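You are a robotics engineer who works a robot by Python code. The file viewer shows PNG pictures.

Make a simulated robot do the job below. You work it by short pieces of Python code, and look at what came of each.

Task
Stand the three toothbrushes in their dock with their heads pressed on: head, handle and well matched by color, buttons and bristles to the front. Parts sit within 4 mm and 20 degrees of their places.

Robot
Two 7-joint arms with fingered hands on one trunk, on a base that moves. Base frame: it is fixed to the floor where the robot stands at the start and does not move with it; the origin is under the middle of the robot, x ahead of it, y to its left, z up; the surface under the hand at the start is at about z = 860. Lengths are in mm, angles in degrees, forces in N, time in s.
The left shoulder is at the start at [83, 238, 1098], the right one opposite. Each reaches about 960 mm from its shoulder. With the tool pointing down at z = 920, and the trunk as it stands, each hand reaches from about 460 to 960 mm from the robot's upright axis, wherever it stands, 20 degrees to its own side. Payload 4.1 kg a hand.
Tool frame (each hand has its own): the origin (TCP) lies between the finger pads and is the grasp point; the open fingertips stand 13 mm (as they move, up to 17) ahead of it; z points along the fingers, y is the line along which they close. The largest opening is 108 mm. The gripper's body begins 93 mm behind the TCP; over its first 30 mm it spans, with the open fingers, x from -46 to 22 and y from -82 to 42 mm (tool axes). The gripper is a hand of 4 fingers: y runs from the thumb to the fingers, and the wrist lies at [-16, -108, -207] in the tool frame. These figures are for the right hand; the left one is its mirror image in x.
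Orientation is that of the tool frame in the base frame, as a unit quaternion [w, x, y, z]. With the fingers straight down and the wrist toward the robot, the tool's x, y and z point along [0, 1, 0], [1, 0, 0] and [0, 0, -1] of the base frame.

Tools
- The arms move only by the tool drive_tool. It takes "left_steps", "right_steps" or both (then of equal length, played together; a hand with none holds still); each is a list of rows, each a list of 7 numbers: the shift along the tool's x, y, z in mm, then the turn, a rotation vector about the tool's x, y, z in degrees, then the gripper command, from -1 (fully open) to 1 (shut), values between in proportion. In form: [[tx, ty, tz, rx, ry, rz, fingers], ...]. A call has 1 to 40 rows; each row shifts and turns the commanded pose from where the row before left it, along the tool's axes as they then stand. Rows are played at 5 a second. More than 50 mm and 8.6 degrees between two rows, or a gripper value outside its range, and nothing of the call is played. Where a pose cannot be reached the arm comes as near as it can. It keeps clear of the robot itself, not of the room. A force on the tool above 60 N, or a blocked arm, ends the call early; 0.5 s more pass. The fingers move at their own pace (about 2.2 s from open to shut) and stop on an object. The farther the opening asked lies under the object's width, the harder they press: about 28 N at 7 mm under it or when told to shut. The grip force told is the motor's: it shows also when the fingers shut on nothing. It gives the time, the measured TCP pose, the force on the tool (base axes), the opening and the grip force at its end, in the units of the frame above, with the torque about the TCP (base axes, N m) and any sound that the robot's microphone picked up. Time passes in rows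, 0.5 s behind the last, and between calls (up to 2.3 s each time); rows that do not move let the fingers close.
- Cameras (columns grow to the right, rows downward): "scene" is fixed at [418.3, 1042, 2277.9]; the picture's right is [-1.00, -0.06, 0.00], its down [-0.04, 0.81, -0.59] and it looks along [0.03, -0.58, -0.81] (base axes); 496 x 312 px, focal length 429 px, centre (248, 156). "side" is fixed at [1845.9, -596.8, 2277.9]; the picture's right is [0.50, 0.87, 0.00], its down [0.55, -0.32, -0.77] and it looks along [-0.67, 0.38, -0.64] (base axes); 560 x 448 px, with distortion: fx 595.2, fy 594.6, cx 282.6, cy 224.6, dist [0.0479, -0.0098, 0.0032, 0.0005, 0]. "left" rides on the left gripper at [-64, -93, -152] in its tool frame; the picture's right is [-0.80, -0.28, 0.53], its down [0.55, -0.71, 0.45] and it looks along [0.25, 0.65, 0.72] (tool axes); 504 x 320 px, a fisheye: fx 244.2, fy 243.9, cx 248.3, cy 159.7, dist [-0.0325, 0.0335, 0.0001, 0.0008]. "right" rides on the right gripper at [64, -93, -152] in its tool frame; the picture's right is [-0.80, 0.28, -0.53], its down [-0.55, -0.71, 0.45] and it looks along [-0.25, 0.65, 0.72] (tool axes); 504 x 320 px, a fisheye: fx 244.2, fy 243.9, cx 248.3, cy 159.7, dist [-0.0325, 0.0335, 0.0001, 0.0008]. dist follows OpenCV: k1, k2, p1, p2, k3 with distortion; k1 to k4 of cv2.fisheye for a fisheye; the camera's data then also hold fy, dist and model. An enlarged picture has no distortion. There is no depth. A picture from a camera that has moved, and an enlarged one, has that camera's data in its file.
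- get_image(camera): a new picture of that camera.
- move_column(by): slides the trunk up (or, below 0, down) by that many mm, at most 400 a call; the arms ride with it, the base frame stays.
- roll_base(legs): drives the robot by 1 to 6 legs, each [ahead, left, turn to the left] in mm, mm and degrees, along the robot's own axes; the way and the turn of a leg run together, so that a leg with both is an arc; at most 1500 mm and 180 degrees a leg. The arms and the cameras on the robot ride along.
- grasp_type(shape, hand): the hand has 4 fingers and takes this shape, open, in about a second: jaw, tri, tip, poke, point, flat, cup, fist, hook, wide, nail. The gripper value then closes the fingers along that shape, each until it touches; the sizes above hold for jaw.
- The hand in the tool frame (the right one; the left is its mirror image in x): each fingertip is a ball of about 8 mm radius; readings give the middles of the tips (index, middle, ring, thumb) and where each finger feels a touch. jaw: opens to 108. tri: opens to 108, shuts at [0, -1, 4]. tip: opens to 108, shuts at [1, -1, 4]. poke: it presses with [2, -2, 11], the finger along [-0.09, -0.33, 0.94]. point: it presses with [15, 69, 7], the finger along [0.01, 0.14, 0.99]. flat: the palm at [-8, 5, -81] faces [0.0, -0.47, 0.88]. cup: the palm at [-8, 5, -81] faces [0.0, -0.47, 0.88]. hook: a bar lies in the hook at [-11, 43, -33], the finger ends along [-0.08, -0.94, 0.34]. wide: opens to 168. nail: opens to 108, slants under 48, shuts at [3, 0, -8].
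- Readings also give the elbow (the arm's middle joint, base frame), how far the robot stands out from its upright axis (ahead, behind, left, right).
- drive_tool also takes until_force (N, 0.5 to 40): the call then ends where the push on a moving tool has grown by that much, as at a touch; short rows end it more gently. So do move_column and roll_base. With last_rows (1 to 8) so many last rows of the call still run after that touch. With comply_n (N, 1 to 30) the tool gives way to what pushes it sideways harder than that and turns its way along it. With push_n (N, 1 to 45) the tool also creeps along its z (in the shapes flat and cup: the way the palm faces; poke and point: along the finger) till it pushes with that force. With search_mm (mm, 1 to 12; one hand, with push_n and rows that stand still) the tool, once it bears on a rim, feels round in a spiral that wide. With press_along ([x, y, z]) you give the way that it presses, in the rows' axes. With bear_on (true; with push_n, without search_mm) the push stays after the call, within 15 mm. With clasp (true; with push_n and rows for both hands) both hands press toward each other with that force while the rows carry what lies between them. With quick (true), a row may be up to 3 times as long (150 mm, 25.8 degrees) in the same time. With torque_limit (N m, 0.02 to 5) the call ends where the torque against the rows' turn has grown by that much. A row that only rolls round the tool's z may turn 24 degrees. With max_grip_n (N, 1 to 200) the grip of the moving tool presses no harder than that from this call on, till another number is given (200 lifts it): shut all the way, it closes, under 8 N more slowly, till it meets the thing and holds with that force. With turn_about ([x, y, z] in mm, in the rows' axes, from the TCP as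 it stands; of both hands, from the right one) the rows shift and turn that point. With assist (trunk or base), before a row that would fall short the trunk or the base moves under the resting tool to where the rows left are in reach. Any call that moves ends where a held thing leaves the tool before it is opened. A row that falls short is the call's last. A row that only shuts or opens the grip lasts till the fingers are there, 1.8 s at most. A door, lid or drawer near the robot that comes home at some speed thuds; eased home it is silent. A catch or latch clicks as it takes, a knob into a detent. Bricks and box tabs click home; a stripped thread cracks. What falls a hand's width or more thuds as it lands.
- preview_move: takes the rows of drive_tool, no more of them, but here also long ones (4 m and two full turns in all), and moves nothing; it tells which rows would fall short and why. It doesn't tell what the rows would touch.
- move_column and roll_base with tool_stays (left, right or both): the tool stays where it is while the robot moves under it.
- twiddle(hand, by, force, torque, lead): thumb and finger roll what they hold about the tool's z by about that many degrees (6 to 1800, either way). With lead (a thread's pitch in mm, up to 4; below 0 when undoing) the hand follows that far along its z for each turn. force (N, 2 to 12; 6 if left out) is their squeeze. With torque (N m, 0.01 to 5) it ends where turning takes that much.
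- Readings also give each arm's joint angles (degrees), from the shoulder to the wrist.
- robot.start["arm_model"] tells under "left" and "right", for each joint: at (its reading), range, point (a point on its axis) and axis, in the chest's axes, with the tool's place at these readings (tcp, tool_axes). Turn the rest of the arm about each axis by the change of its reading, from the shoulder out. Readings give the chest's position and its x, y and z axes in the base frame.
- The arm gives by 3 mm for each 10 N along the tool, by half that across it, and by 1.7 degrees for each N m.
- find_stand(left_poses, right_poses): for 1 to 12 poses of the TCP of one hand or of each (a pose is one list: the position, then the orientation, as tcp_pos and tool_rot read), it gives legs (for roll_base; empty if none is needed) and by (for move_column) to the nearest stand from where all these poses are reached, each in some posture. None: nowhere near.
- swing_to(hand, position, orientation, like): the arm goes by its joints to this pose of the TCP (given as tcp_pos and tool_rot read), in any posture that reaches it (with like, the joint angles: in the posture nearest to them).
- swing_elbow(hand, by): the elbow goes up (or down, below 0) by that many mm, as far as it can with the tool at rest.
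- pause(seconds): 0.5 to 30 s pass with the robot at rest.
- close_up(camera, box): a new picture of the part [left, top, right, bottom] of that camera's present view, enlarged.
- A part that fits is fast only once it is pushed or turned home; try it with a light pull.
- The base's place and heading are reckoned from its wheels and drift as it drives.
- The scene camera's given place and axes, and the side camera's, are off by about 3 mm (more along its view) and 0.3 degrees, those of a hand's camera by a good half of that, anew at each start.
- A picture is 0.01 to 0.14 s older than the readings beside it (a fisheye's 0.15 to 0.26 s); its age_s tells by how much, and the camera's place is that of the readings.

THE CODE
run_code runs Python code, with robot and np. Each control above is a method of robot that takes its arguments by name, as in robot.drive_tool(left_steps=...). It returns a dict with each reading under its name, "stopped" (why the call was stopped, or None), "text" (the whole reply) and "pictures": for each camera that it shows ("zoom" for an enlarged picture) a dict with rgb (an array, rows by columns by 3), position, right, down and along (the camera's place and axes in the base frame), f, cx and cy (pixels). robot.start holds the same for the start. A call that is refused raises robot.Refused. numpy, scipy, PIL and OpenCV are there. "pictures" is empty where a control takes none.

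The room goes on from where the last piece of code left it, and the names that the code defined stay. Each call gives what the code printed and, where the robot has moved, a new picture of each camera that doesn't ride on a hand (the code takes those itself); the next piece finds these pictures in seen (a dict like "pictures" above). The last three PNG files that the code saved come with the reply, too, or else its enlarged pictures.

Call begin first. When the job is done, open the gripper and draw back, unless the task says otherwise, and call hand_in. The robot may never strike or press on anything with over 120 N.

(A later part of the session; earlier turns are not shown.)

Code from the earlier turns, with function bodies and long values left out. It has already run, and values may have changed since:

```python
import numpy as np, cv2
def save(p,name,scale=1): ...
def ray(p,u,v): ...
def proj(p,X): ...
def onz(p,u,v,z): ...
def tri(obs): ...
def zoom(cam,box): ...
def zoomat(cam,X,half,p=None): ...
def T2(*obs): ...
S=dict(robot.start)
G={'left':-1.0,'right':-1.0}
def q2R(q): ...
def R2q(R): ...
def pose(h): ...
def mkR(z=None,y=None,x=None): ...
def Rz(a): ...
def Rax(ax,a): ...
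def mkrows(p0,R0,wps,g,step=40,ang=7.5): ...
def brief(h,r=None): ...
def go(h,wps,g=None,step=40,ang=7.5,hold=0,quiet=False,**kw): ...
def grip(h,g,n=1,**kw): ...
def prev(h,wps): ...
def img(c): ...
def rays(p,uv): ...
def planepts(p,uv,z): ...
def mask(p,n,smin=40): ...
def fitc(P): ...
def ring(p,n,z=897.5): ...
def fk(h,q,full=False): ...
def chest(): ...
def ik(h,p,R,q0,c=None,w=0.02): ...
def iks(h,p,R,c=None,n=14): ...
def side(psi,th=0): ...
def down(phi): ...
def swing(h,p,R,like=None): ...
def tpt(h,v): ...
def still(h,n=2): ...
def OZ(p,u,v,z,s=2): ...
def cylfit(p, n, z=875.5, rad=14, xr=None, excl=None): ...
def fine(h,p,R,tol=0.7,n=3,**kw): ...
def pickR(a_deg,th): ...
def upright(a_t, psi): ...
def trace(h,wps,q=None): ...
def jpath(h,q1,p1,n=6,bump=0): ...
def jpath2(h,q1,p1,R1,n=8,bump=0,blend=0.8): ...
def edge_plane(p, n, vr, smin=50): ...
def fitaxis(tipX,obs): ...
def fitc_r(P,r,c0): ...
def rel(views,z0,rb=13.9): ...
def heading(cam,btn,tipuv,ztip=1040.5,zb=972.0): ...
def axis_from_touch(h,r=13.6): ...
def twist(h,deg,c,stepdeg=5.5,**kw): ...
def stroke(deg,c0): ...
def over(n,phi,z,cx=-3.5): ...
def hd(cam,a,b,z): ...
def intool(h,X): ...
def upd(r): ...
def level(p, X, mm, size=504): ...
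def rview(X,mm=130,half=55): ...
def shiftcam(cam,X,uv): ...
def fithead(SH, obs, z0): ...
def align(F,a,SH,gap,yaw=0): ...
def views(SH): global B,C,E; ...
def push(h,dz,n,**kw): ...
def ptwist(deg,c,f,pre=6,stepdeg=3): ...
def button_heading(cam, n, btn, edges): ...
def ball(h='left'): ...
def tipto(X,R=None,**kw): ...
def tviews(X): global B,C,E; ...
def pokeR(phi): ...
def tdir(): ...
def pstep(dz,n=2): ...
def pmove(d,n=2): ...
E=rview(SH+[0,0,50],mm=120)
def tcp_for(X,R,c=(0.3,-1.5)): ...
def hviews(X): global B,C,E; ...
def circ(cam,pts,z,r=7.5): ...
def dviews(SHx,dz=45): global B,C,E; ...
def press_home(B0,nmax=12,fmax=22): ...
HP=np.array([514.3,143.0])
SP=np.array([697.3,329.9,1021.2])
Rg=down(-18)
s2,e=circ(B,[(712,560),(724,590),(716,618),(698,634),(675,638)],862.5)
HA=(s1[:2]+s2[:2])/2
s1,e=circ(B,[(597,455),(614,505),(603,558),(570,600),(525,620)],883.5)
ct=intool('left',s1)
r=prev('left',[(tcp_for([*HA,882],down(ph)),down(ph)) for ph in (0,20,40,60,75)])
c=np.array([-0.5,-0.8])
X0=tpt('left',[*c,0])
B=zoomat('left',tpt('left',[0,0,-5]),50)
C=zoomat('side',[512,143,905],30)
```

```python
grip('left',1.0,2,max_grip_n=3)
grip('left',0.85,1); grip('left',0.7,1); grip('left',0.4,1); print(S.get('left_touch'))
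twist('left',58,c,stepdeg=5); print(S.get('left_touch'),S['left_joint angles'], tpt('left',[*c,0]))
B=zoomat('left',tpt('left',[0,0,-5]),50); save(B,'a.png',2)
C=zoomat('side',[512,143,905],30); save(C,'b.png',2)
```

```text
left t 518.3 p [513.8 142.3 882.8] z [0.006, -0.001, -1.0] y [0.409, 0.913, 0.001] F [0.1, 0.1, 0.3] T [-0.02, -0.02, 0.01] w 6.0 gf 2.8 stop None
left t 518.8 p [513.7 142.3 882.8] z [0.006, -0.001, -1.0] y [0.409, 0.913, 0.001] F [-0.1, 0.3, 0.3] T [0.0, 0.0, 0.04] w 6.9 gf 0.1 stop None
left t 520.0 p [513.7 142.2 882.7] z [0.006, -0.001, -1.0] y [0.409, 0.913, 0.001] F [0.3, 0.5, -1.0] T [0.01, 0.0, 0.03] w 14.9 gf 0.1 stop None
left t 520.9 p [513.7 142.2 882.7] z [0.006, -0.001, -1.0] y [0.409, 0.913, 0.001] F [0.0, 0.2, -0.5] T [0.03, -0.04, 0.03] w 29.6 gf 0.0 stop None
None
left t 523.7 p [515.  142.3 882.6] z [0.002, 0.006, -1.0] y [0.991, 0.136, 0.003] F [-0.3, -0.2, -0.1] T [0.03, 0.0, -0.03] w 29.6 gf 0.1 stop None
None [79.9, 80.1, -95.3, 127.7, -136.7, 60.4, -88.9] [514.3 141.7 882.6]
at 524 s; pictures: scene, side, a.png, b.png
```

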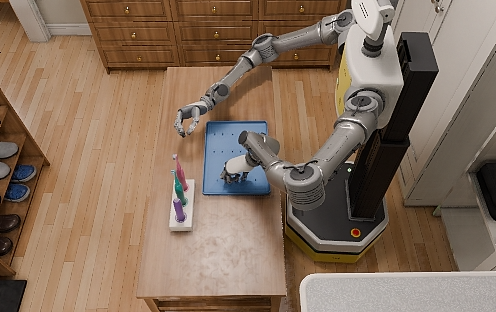

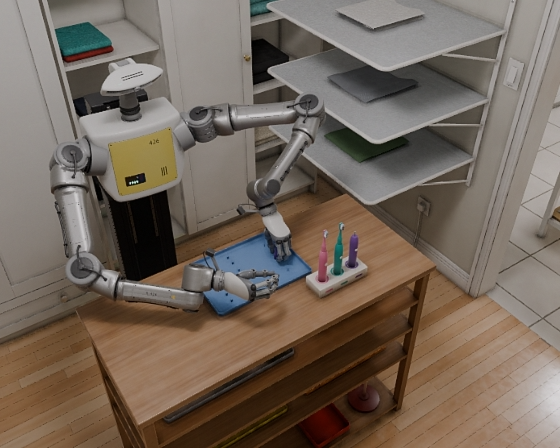

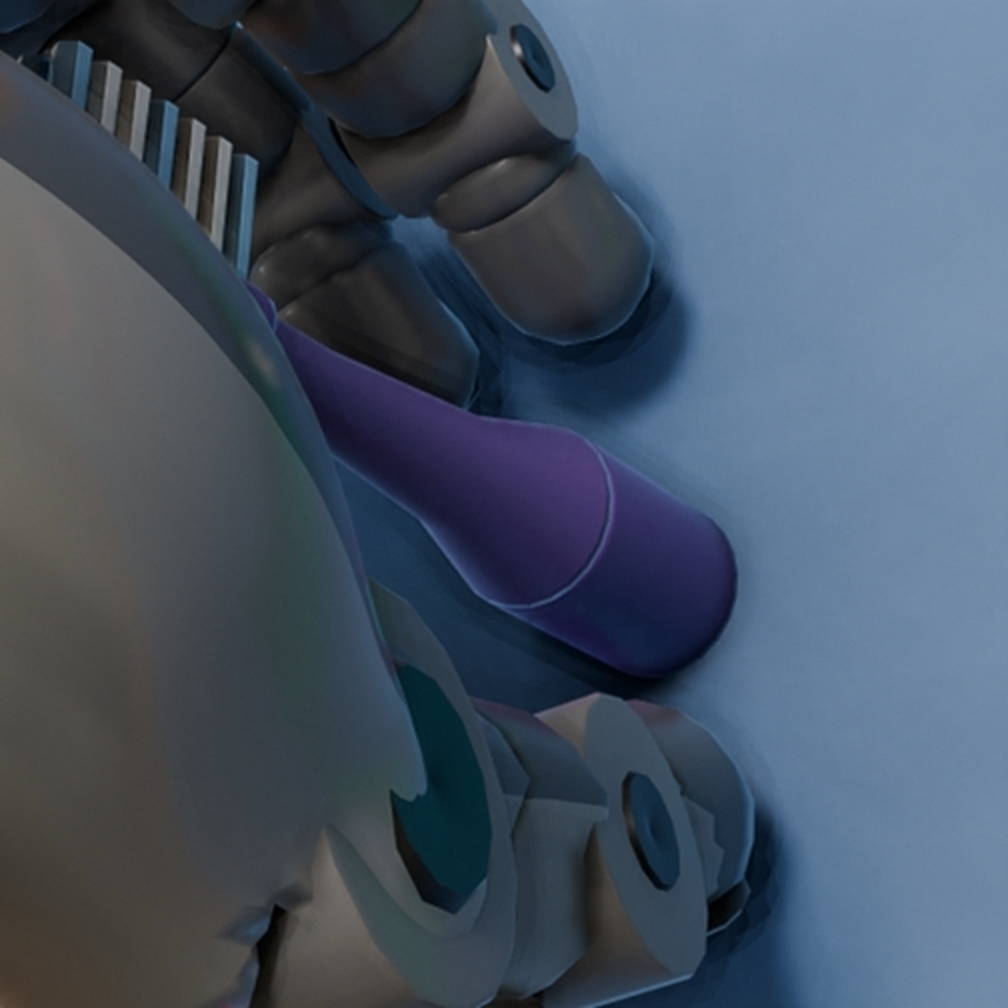

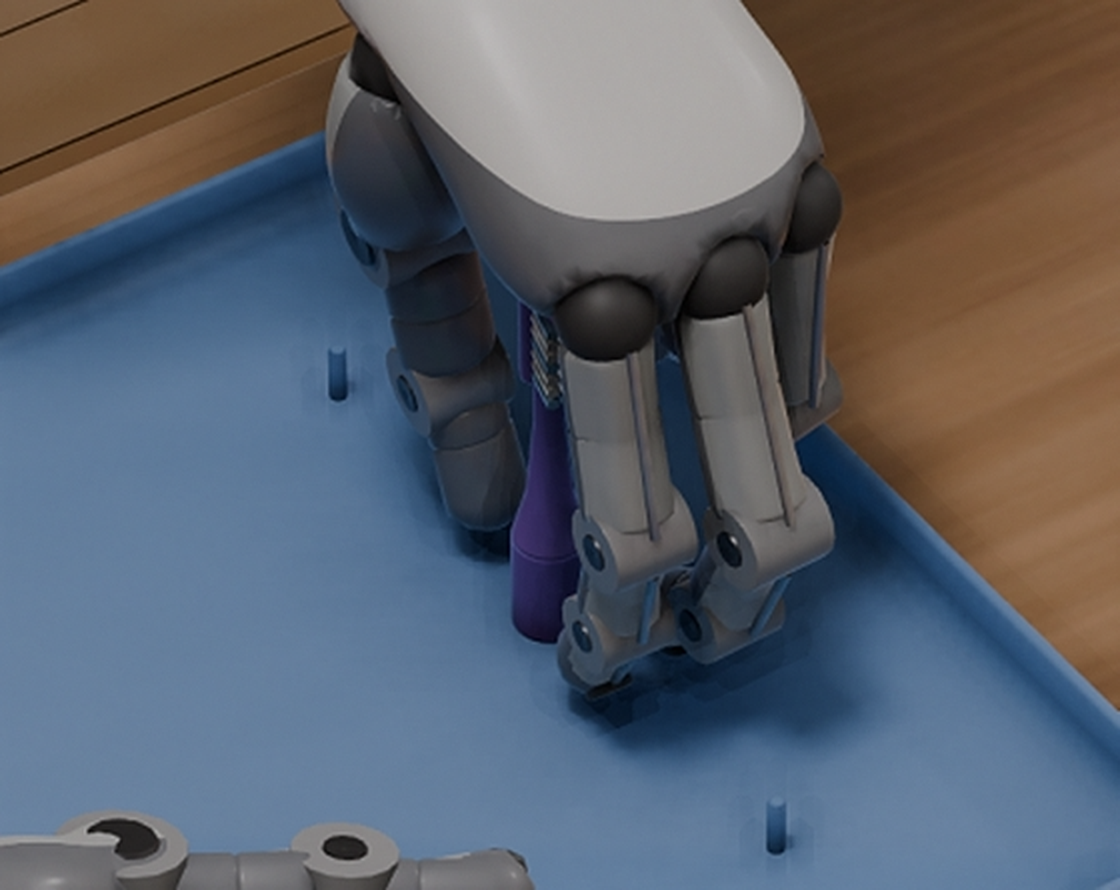

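```python
s1,e=circ(B,[(595,443),(612,492),(602,543),(570,585),(525,606)],883.5); print('seam',s1,e,intool('left',s1))
assert abs(intool('left',s1)[0])<1.6
grip('left',0.58,1)
grip('left',1.0,3,max_grip_n=6); print(S.get('left_touch'),S['left_fingertips'])
grip('left',1.0,2,max_grip_n=10); print(S.get('left_touch'))
T=S.get('left_touch'); assert T and T[0] and T[1] and T[3]
p,R=pose('left')
go('left',[(p+[0,0,30],R)],step=3,until_force=4)
if not S['stopped']:
    go('left',[(p+[0,0,100],R)],step=12)
B=zoomat('left',tpt('left',[0,0,-5]),50); save(B,'a.png',2)
C=zoomat('side',tpt('left',[0,0,0]),34); save(C,'b.png',2)
```

```text
seam [514.4 142.4 883.5] [ 0.1 -0.  -0.  -0.   0.1] [ 0.2 -0.6 -0.9]
left t 524.6 p [514.9 142.6 882.4] z [0.001, 0.002, -1.0] y [0.991, 0.137, 0.002] F [0.0, -0.7, 0.3] T [0.01, -0.01, -0.02] w 24.1 gf 0.0 stop None
left t 526.3 p [514.8 142.6 882.4] z [0.001, 0.002, -1.0] y [0.991, 0.137, 0.002] F [0.1, 1.0, -0.3] T [-0.01, 0.0, 0.03] w 5.5 gf 4.1 stop None
[[-5.3, 4.5, 4.1], [5.1, 3.2, 4.8], None, [-0.3, -7.0, 3.0]] [[-9.8, 8.7, 4.9], [10.5, 8.5, 3.9], [27.0, -6.9, -63.7], [0.0, -13.9, 2.7]]
left t 527.2 p [514.7 142.5 882.4] z [0.001, 0.002, -1.0] y [0.991, 0.137, 0.002] F [-1.0, -0.9, 1.0] T [0.02, 0.01, 0.03] w 5.5 gf 7.3 stop None
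[[-5.6, 5.3, 3.5], [3.7, 3.4, 3.8], None, [-0.3, -7.4, 3.5]]
left t 529.7 p [515.5 141.3 914.5] z [0.001, 0.002, -1.0] y [0.991, 0.137, 0.002] F [-0.9, -0.1, -0.2] T [-0.01, -0.03, 0.0] w 5.1 gf 7.3 stop None
   ['left_touch: [[-6.7, 4.8, 4.4], [5.4, 4.3, 3.8], -, [-0.3, -6.7, 2.7]]']
left t 531.6 p [514.3 142.2 981.3] z [0.001, 0.002, -1.0] y [0.991, 0.137, 0.002] F [0.3, 0.2, 0.3] T [0.01, 0.03, 0.0] w 5.0 gf 6.9 stop None
   ['left_touch: [[-6.5, 5.2, 3.8], [5.2, 4.0, 3.6], -, [-0.5, -6.4, 3.6]]']
at 532 s; pictures: scene, side, a.png, b.png
```

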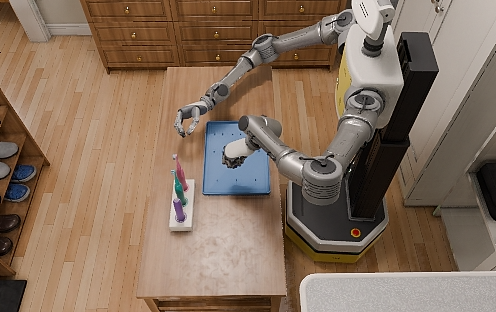

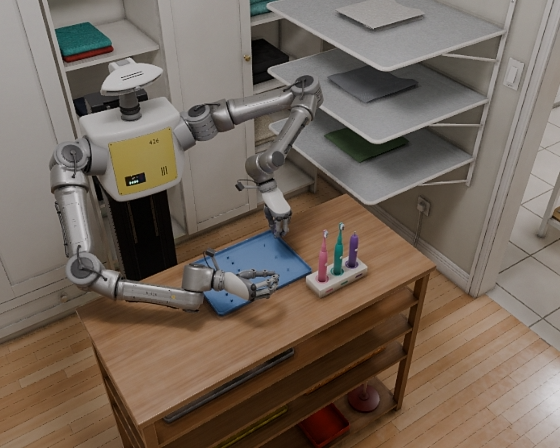

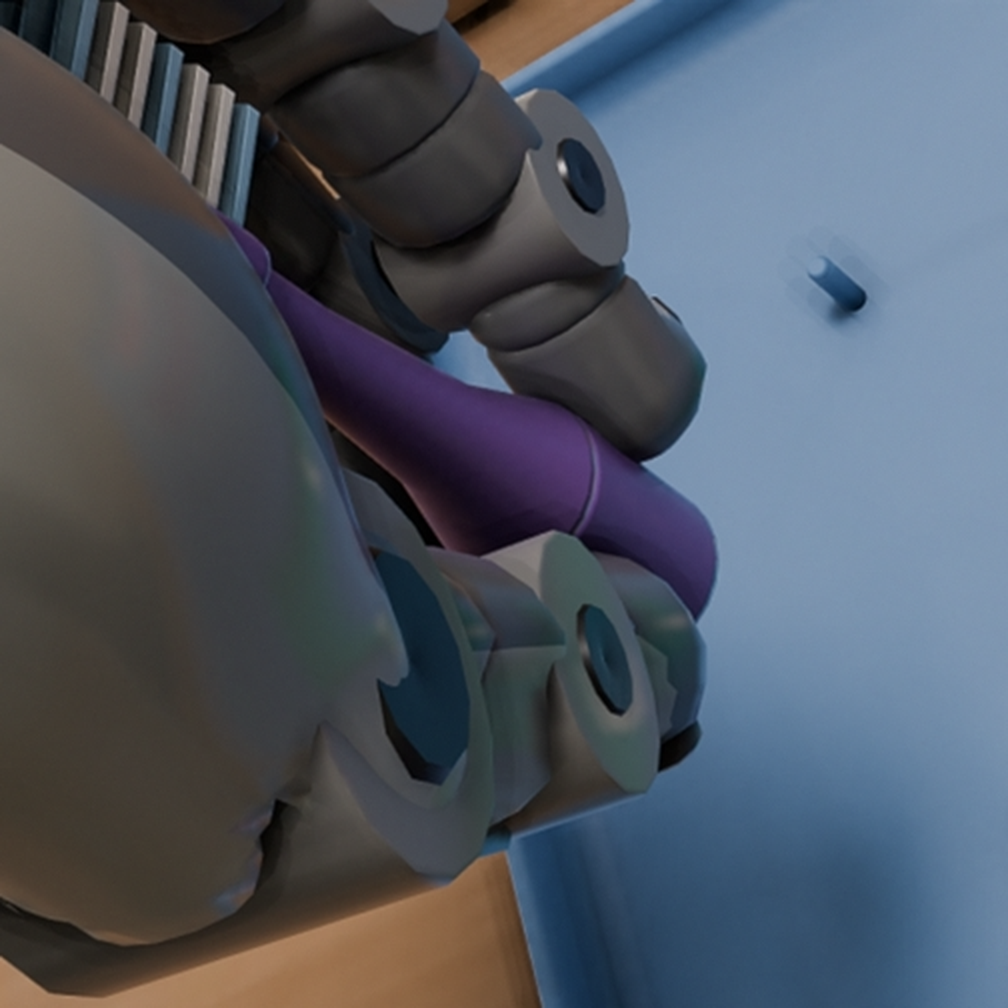

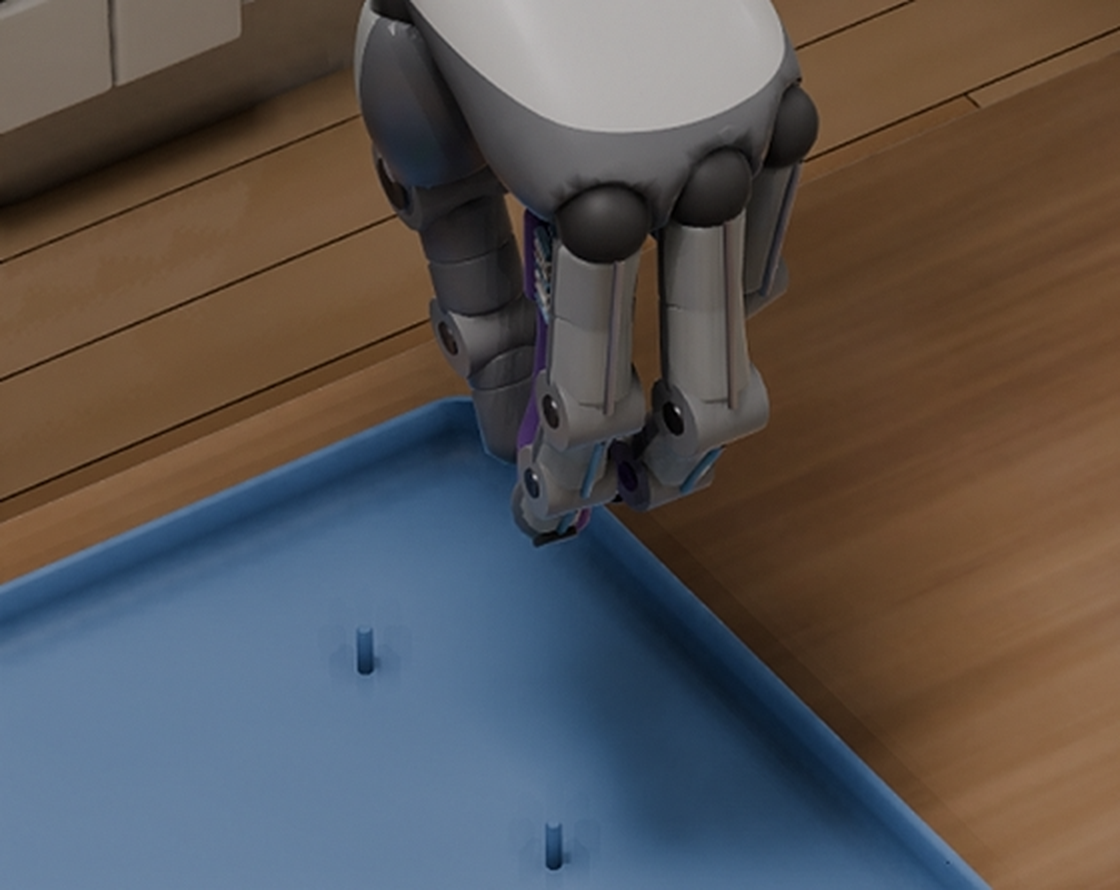

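```python
p,R=pose('left')
hb=hd(B,(232,224),(247,106),p[2]+46); print('bristle',hb)
phi=float(np.clip(7.9+(4-hb[0]),22,34)); print(phi)
Rt=down(phi)
PT=tcp_for([SP[0]+2.5,SP[1]-0.3,1076],Rt,(0,0))
wps=[(np.array([540,200,1140]),down(15)),(np.array([620,325,1145]),Rt),(np.array([PT[0],PT[1],1145]),Rt),(PT,Rt)]
r=prev('left',wps+[(PT+[0,0,-32],Rt)]); print(r['text'][:300])
assert 'every row' in r['text']
go('left',wps[:3],step=15,ang=3); print(S['left_elbow'])
go('left',wps[3:],step=8,hold=1,until_force=3); print(S['left_elbow'],S['left_joint angles'])
dviews(SP)
```

```text
bristle (-15.6, 8.8)
27.5
every row is in reach
left fingertips at the last pose, as now bent (base frame): [[712.0, 326.0, 1039.0], [702.0, 343.0, 1040.0], [683.0, 353.0, 1115.0], [687.0, 325.0, 1041.0]]
left t 537.7 p [ 700.8  331.3 1144.1] z [0.0, 0.0, -1.0] y [0.888, 0.459, 0.0] F [0.5, 0.9, -0.6] T [0.02, 0.01, 0.03] w 4.7 gf 7.1 stop None
   ['left_touch: [[-5.7, 4.9, 3.4], [5.4, 4.3, 3.7], -, [-0.2, -6.0, 3.9]]']
[272.3, 392.3, 1340.5]
left t 541.1 p [ 697.   330.4 1076.2] z [0.003, 0.001, -1.0] y [0.884, 0.468, 0.003] F [0.4, 0.9, 0.4] T [0.01, -0.01, 0.0] w 4.7 gf 7.6 stop None
   ['left_touch: [[-6.2, 5.1, 4.5], [5.0, 3.8, 4.1], -, [-0.4, -5.9, 2.6]]']
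[278.6, 398.0, 1320.1] [92.1, 83.3, -90.4, 80.5, -100.4, 61.0, -129.9]
at 541 s; pictures: scene, side, c.png, a.png, b.png
```

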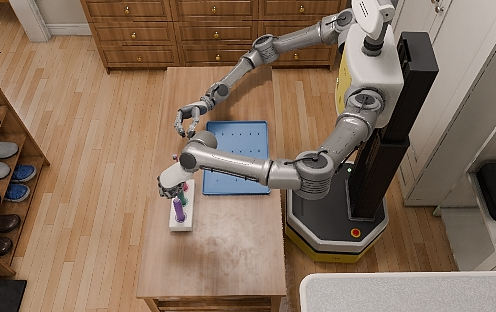

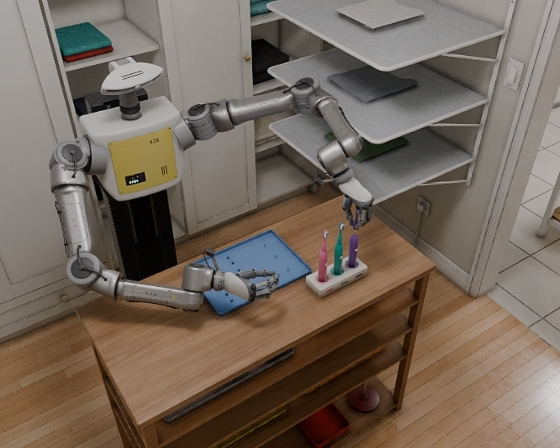

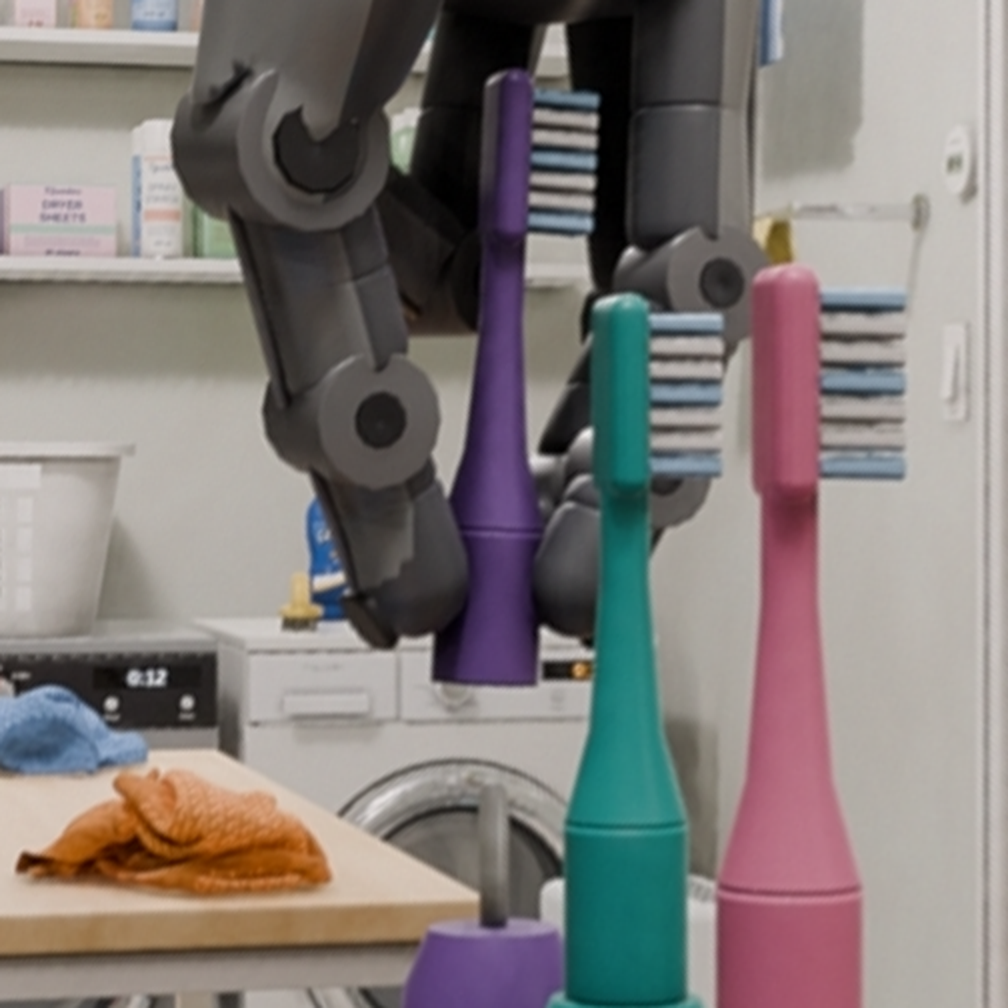

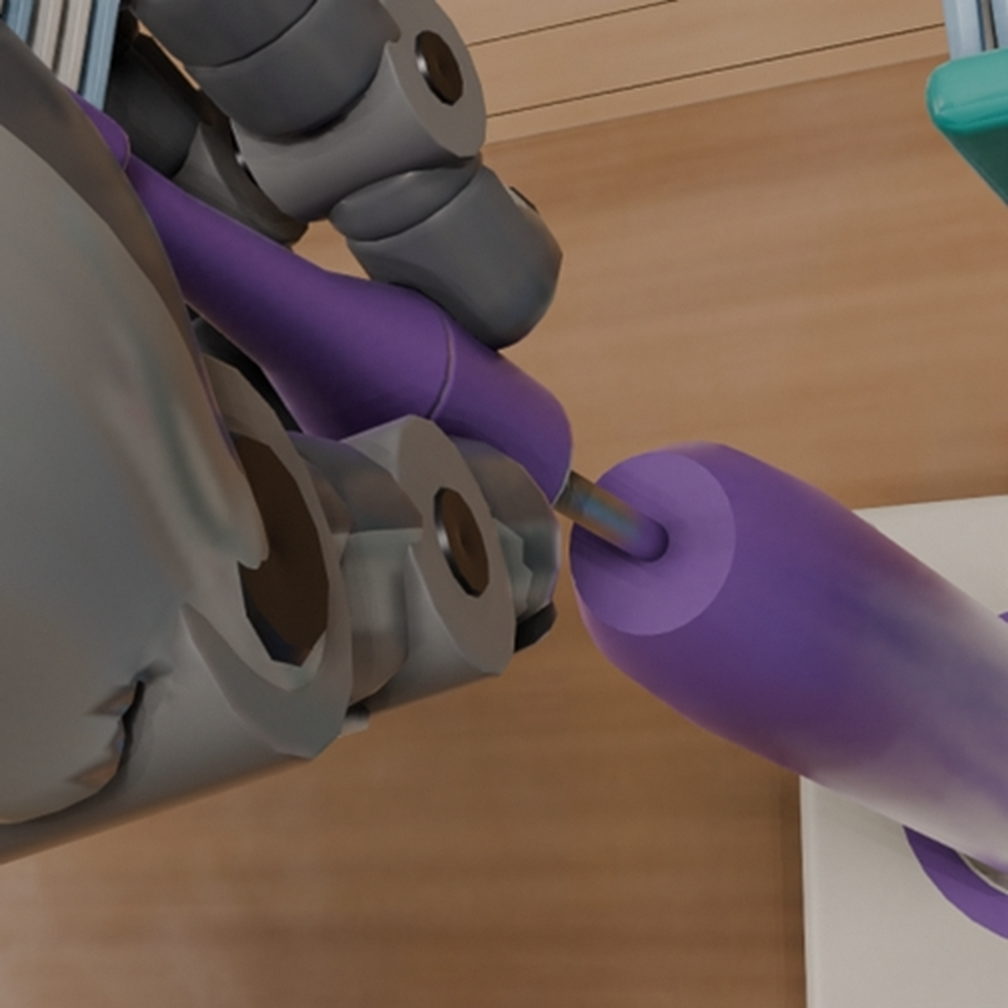

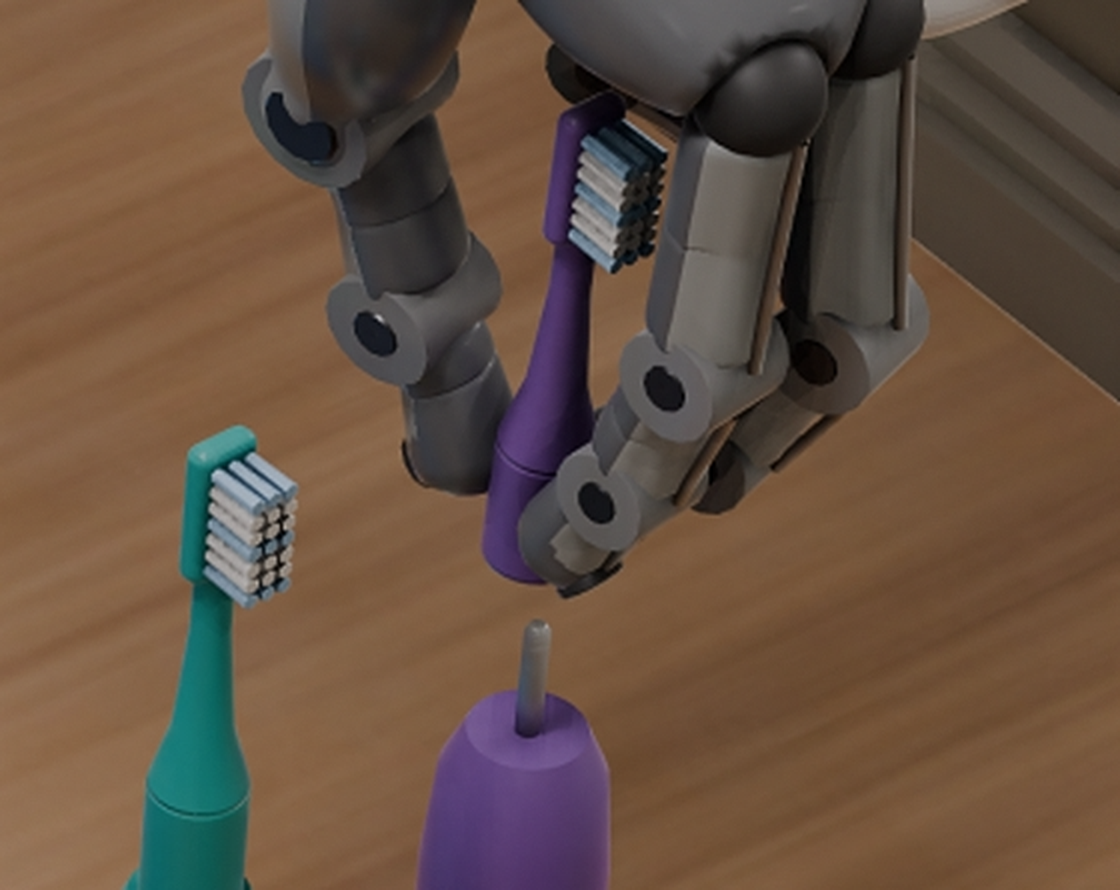

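```python
obs=[(E,(493,924),[('pt',(485,682),0),('pt',(509,72),83.5)]),
     (B,(650,541),[('circ',(445,315),21),('circ',(452,352),21),('circ',(445,388),21),('circ',(432,416),21),('circ',(555,398),0),('circ',(571,435),0),('circ',(568,472),0),('circ',(556,500),0)]),
     (C,(529,727),[('circ',(497,450),21),('circ',(520,467),21),('circ',(548,475),21),('circ',(498,572),0),('circ',(520,582),0),('circ',(543,584),0),('pt',(592,108),83)])]
F,a=fithead(SP,obs,1055)
print('bristle side',hd(C,(585,140),(622,172),F[2]+80),hd(C,(573,237),(611,269),F[2]+65),'teal ref',hd(C,(215,473),(254,508),1102),hd(C,(207,570),(246,603),1087))
assert np.linalg.norm(F[:2]-SP[:2])<5 and np.linalg.norm(a[:2])<0.08
P2,R2=align(F,a,SP,30,yaw=0)
go('left',[(P2,R2)],step=3,ang=1.5,hold=1)
P3=P2+[0,0,-5.5]
go('left',[(P3,R2)],step=2,hold=1,until_force=3); print(P3)
dviews(SP,35)
```

```text
foot-SH [-1.2 -1.6 33.8] tilt deg [ 2.3 -0.3] res [ 0.2  0.   0.3  1.  -0.1 -0.2 -0.2 -0.1 -0.4 -0.2 -0.1  0.1  0.4  0.1
  0.3  0.2  0.3  0.2 -0.2 -0.1]
bristle side (1.9, 8.5) (3.0, 8.5) teal ref (2.6, 9.0) (4.6, 8.7)
left t 542.2 p [ 697.9  330.7 1071.3] z [0.043, -0.007, -0.999] y [0.882, 0.469, 0.034] F [-0.3, 0.1, -0.2] T [-0.04, 0.0, 0.0] w 4.7 gf 7.1 stop None
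   ['left_touch: [[-6.1, 5.6, 3.7], [5.2, 4.5, 3.6], -, [-0.2, -6.1, 3.6]]']
left t 543.5 p [ 698.7  333.2 1069.6] z [0.043, -0.007, -0.999] y [0.882, 0.469, 0.034] F [-0.8, -0.2, 0.4] T [-0.01, 0.01, -0.01] w 4.6 gf 7.0 stop None
   ['left_touch: [[-5.5, 4.9, 3.3], [5.6, 4.4, 3.7], -, [0.4, -5.3, 3.2]]']
[ 697.3  332.1 1066.9]
at 543 s; pictures: scene, side, c.png, a.png, b.png
```

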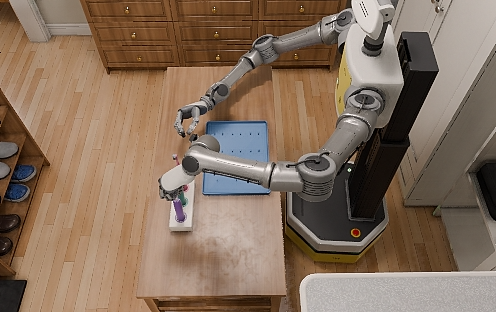

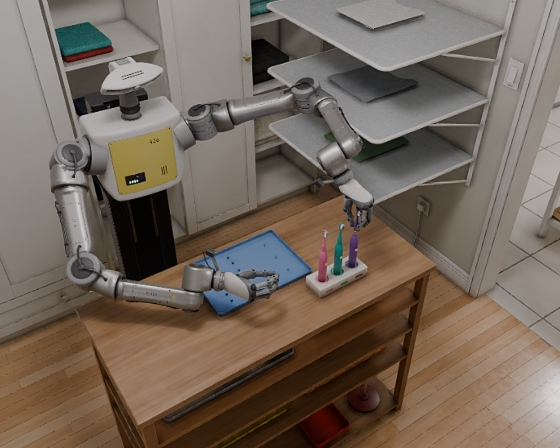

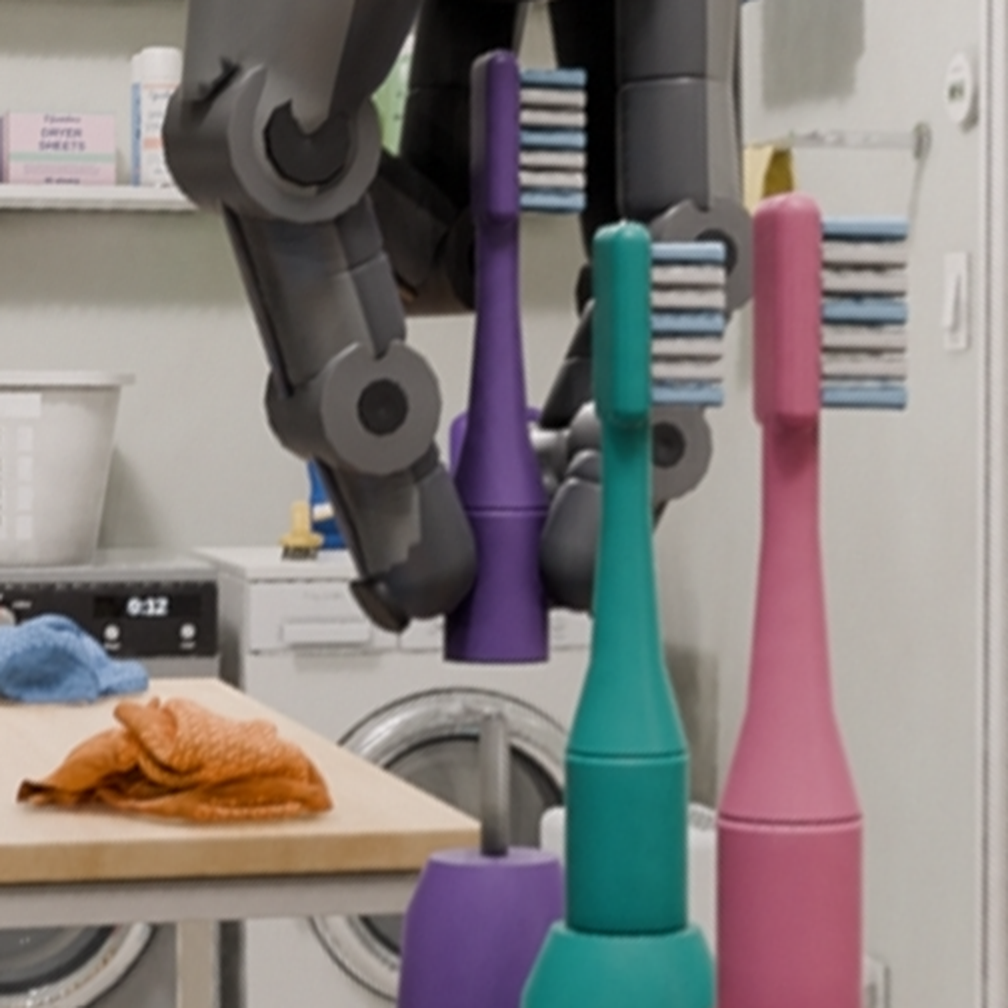

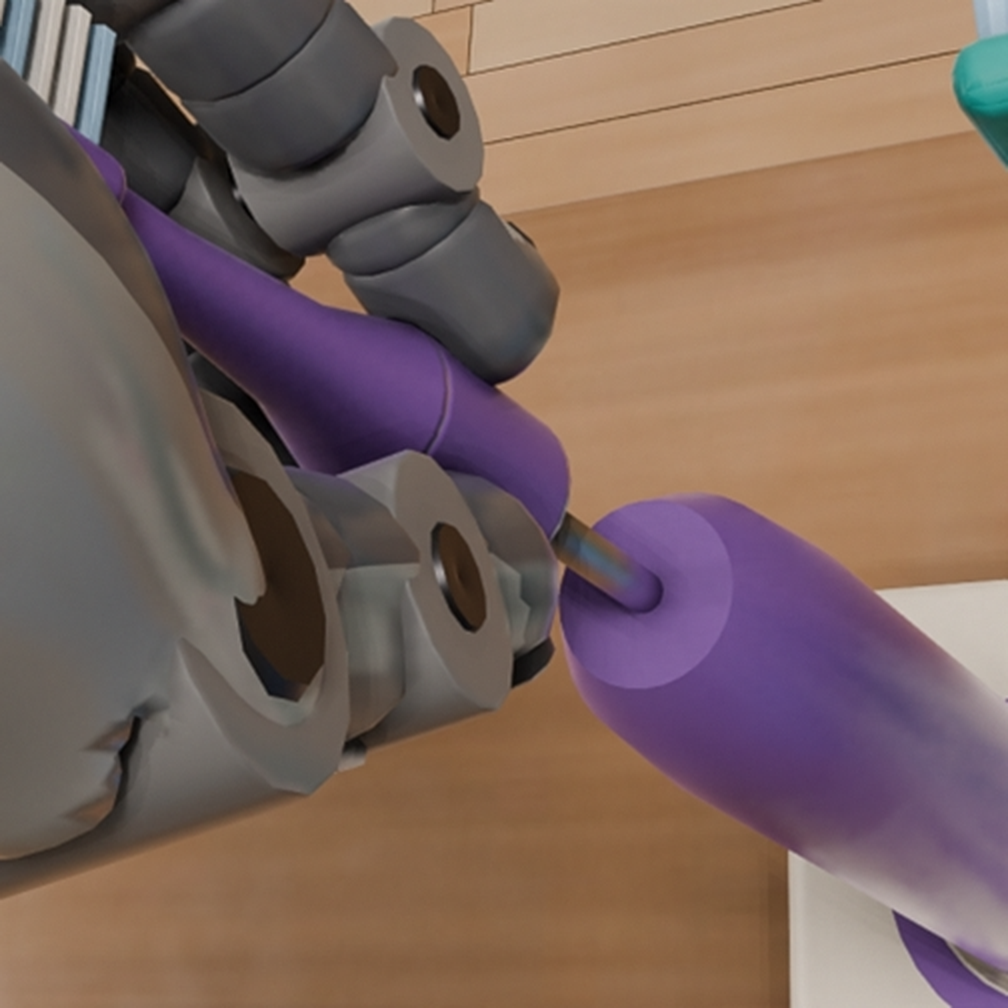

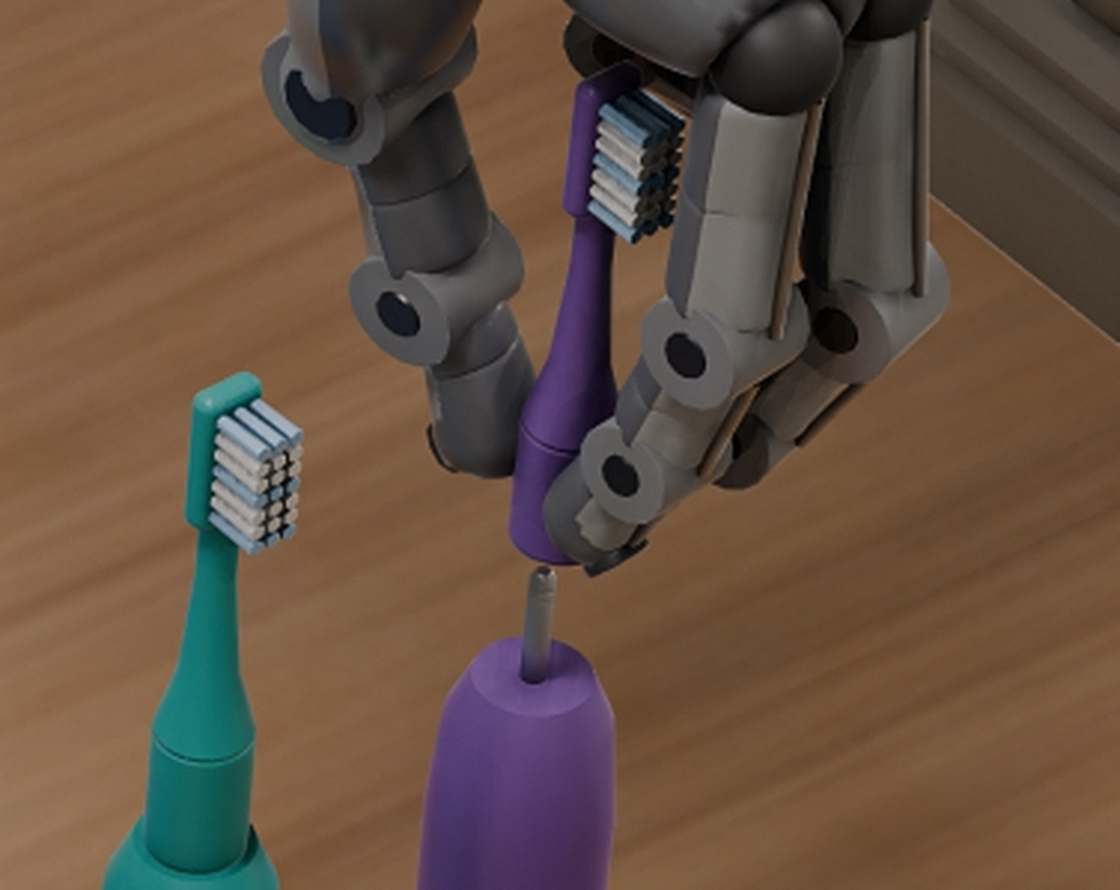

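```python
def lmove(d,n=2,**kw):
    p,R=pose('left'); t=R.T@(np.array(d,float)/n)
    r=upd(robot.drive_tool(left_steps=[[*map(float,t),0,0,0,G['left']]]*n,**kw)); brief('left'); return r
lmove([-0.7,-1.7,-4],4,until_force=3)
dviews(SP,35)
```

```text
left t 544.8 p [ 698.   330.5 1065.6] z [0.043, -0.007, -0.999] y [0.882, 0.469, 0.034] F [0.3, -0.4, 0.2] T [0.03, -0.03, -0.04] w 4.6 gf 7.3 stop None
at 545 s; pictures: scene, side, c.png, a.png, b.png
```

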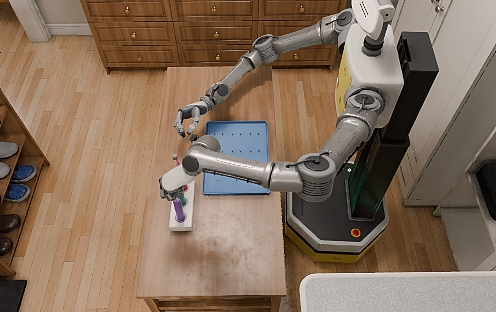

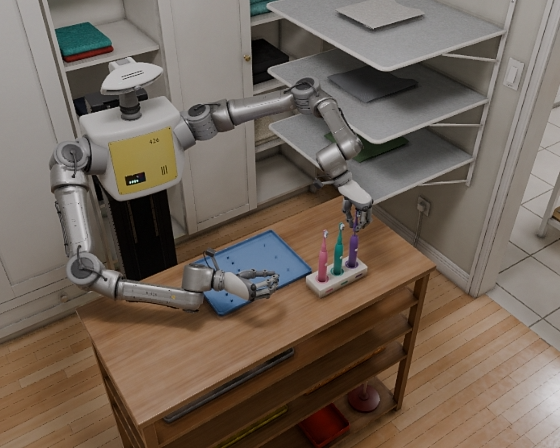

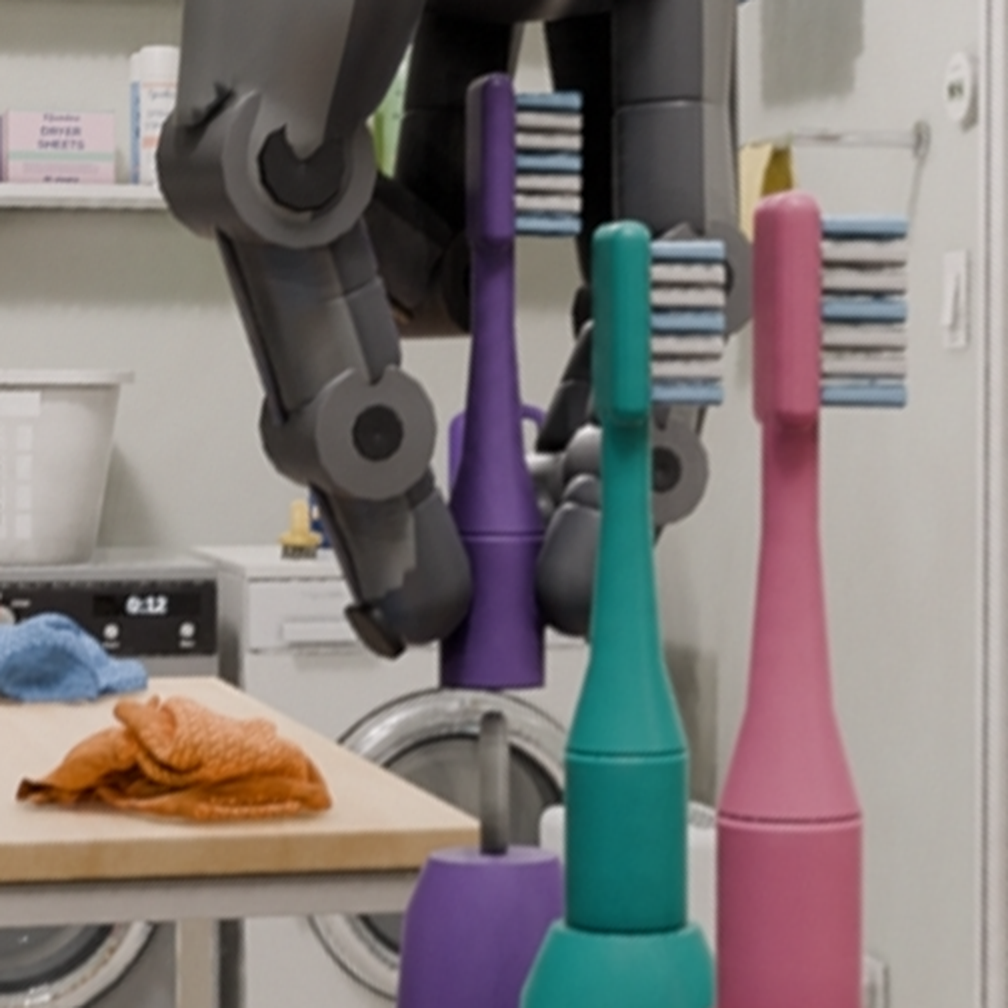

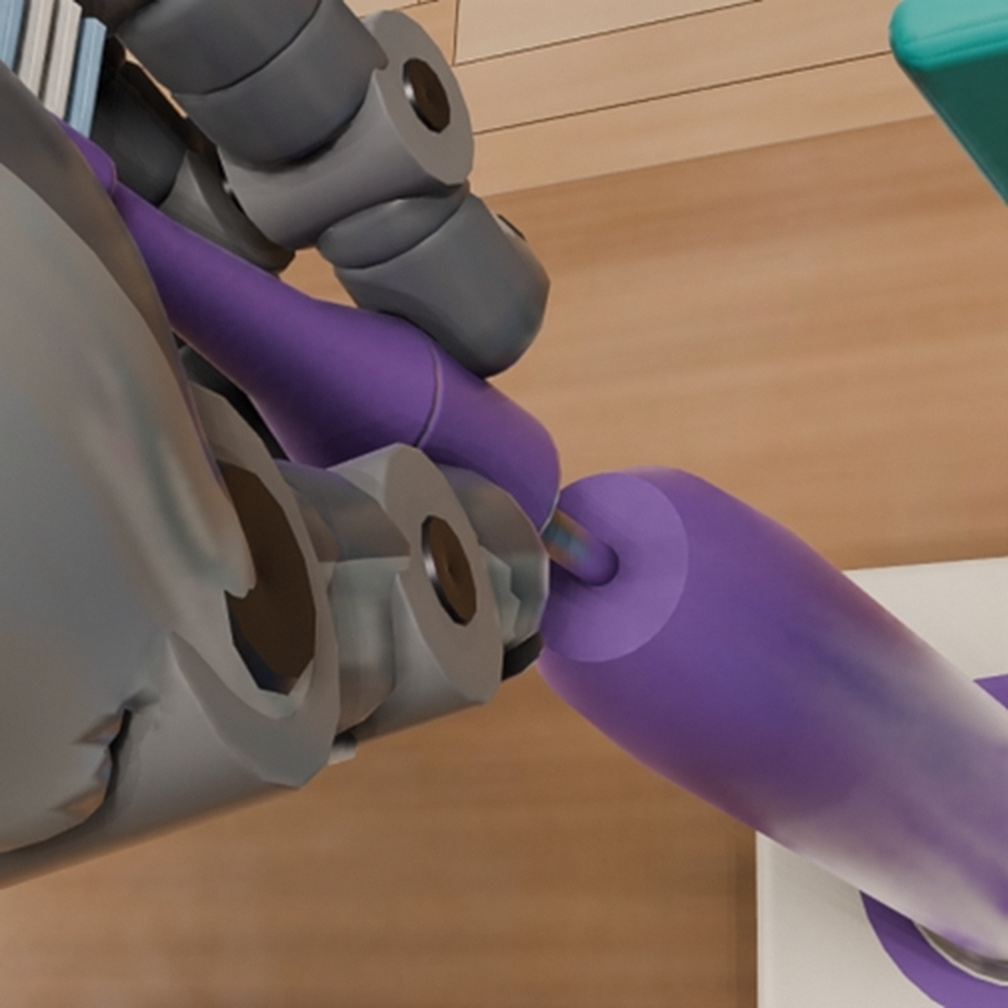

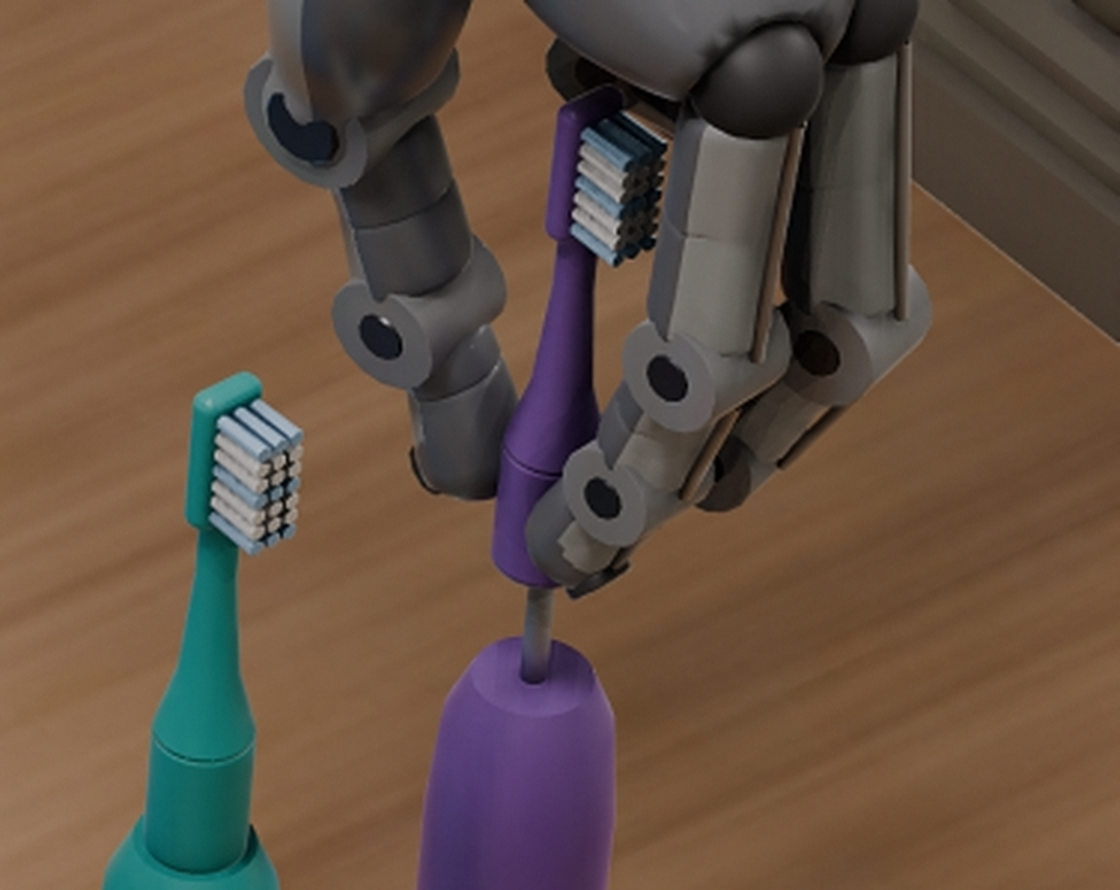

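```python
push('left',9,7,until_force=3); print(S.get('left_touch'))
dviews(SP,35)
```

```text
left t 546.8 p [ 696.8  329.7 1054.8] z [0.043, -0.007, -0.999] y [0.882, 0.469, 0.034] F [-0.1, -0.1, 1.5] T [-0.01, 0.01, 0.05] w 4.6 gf 7.2 stop None
[[-6.4, 5.3, 3.8], [4.9, 3.5, 4.2], None, [0.1, -5.9, 3.0]]
at 547 s; pictures: scene, side, c.png, a.png, b.png
```

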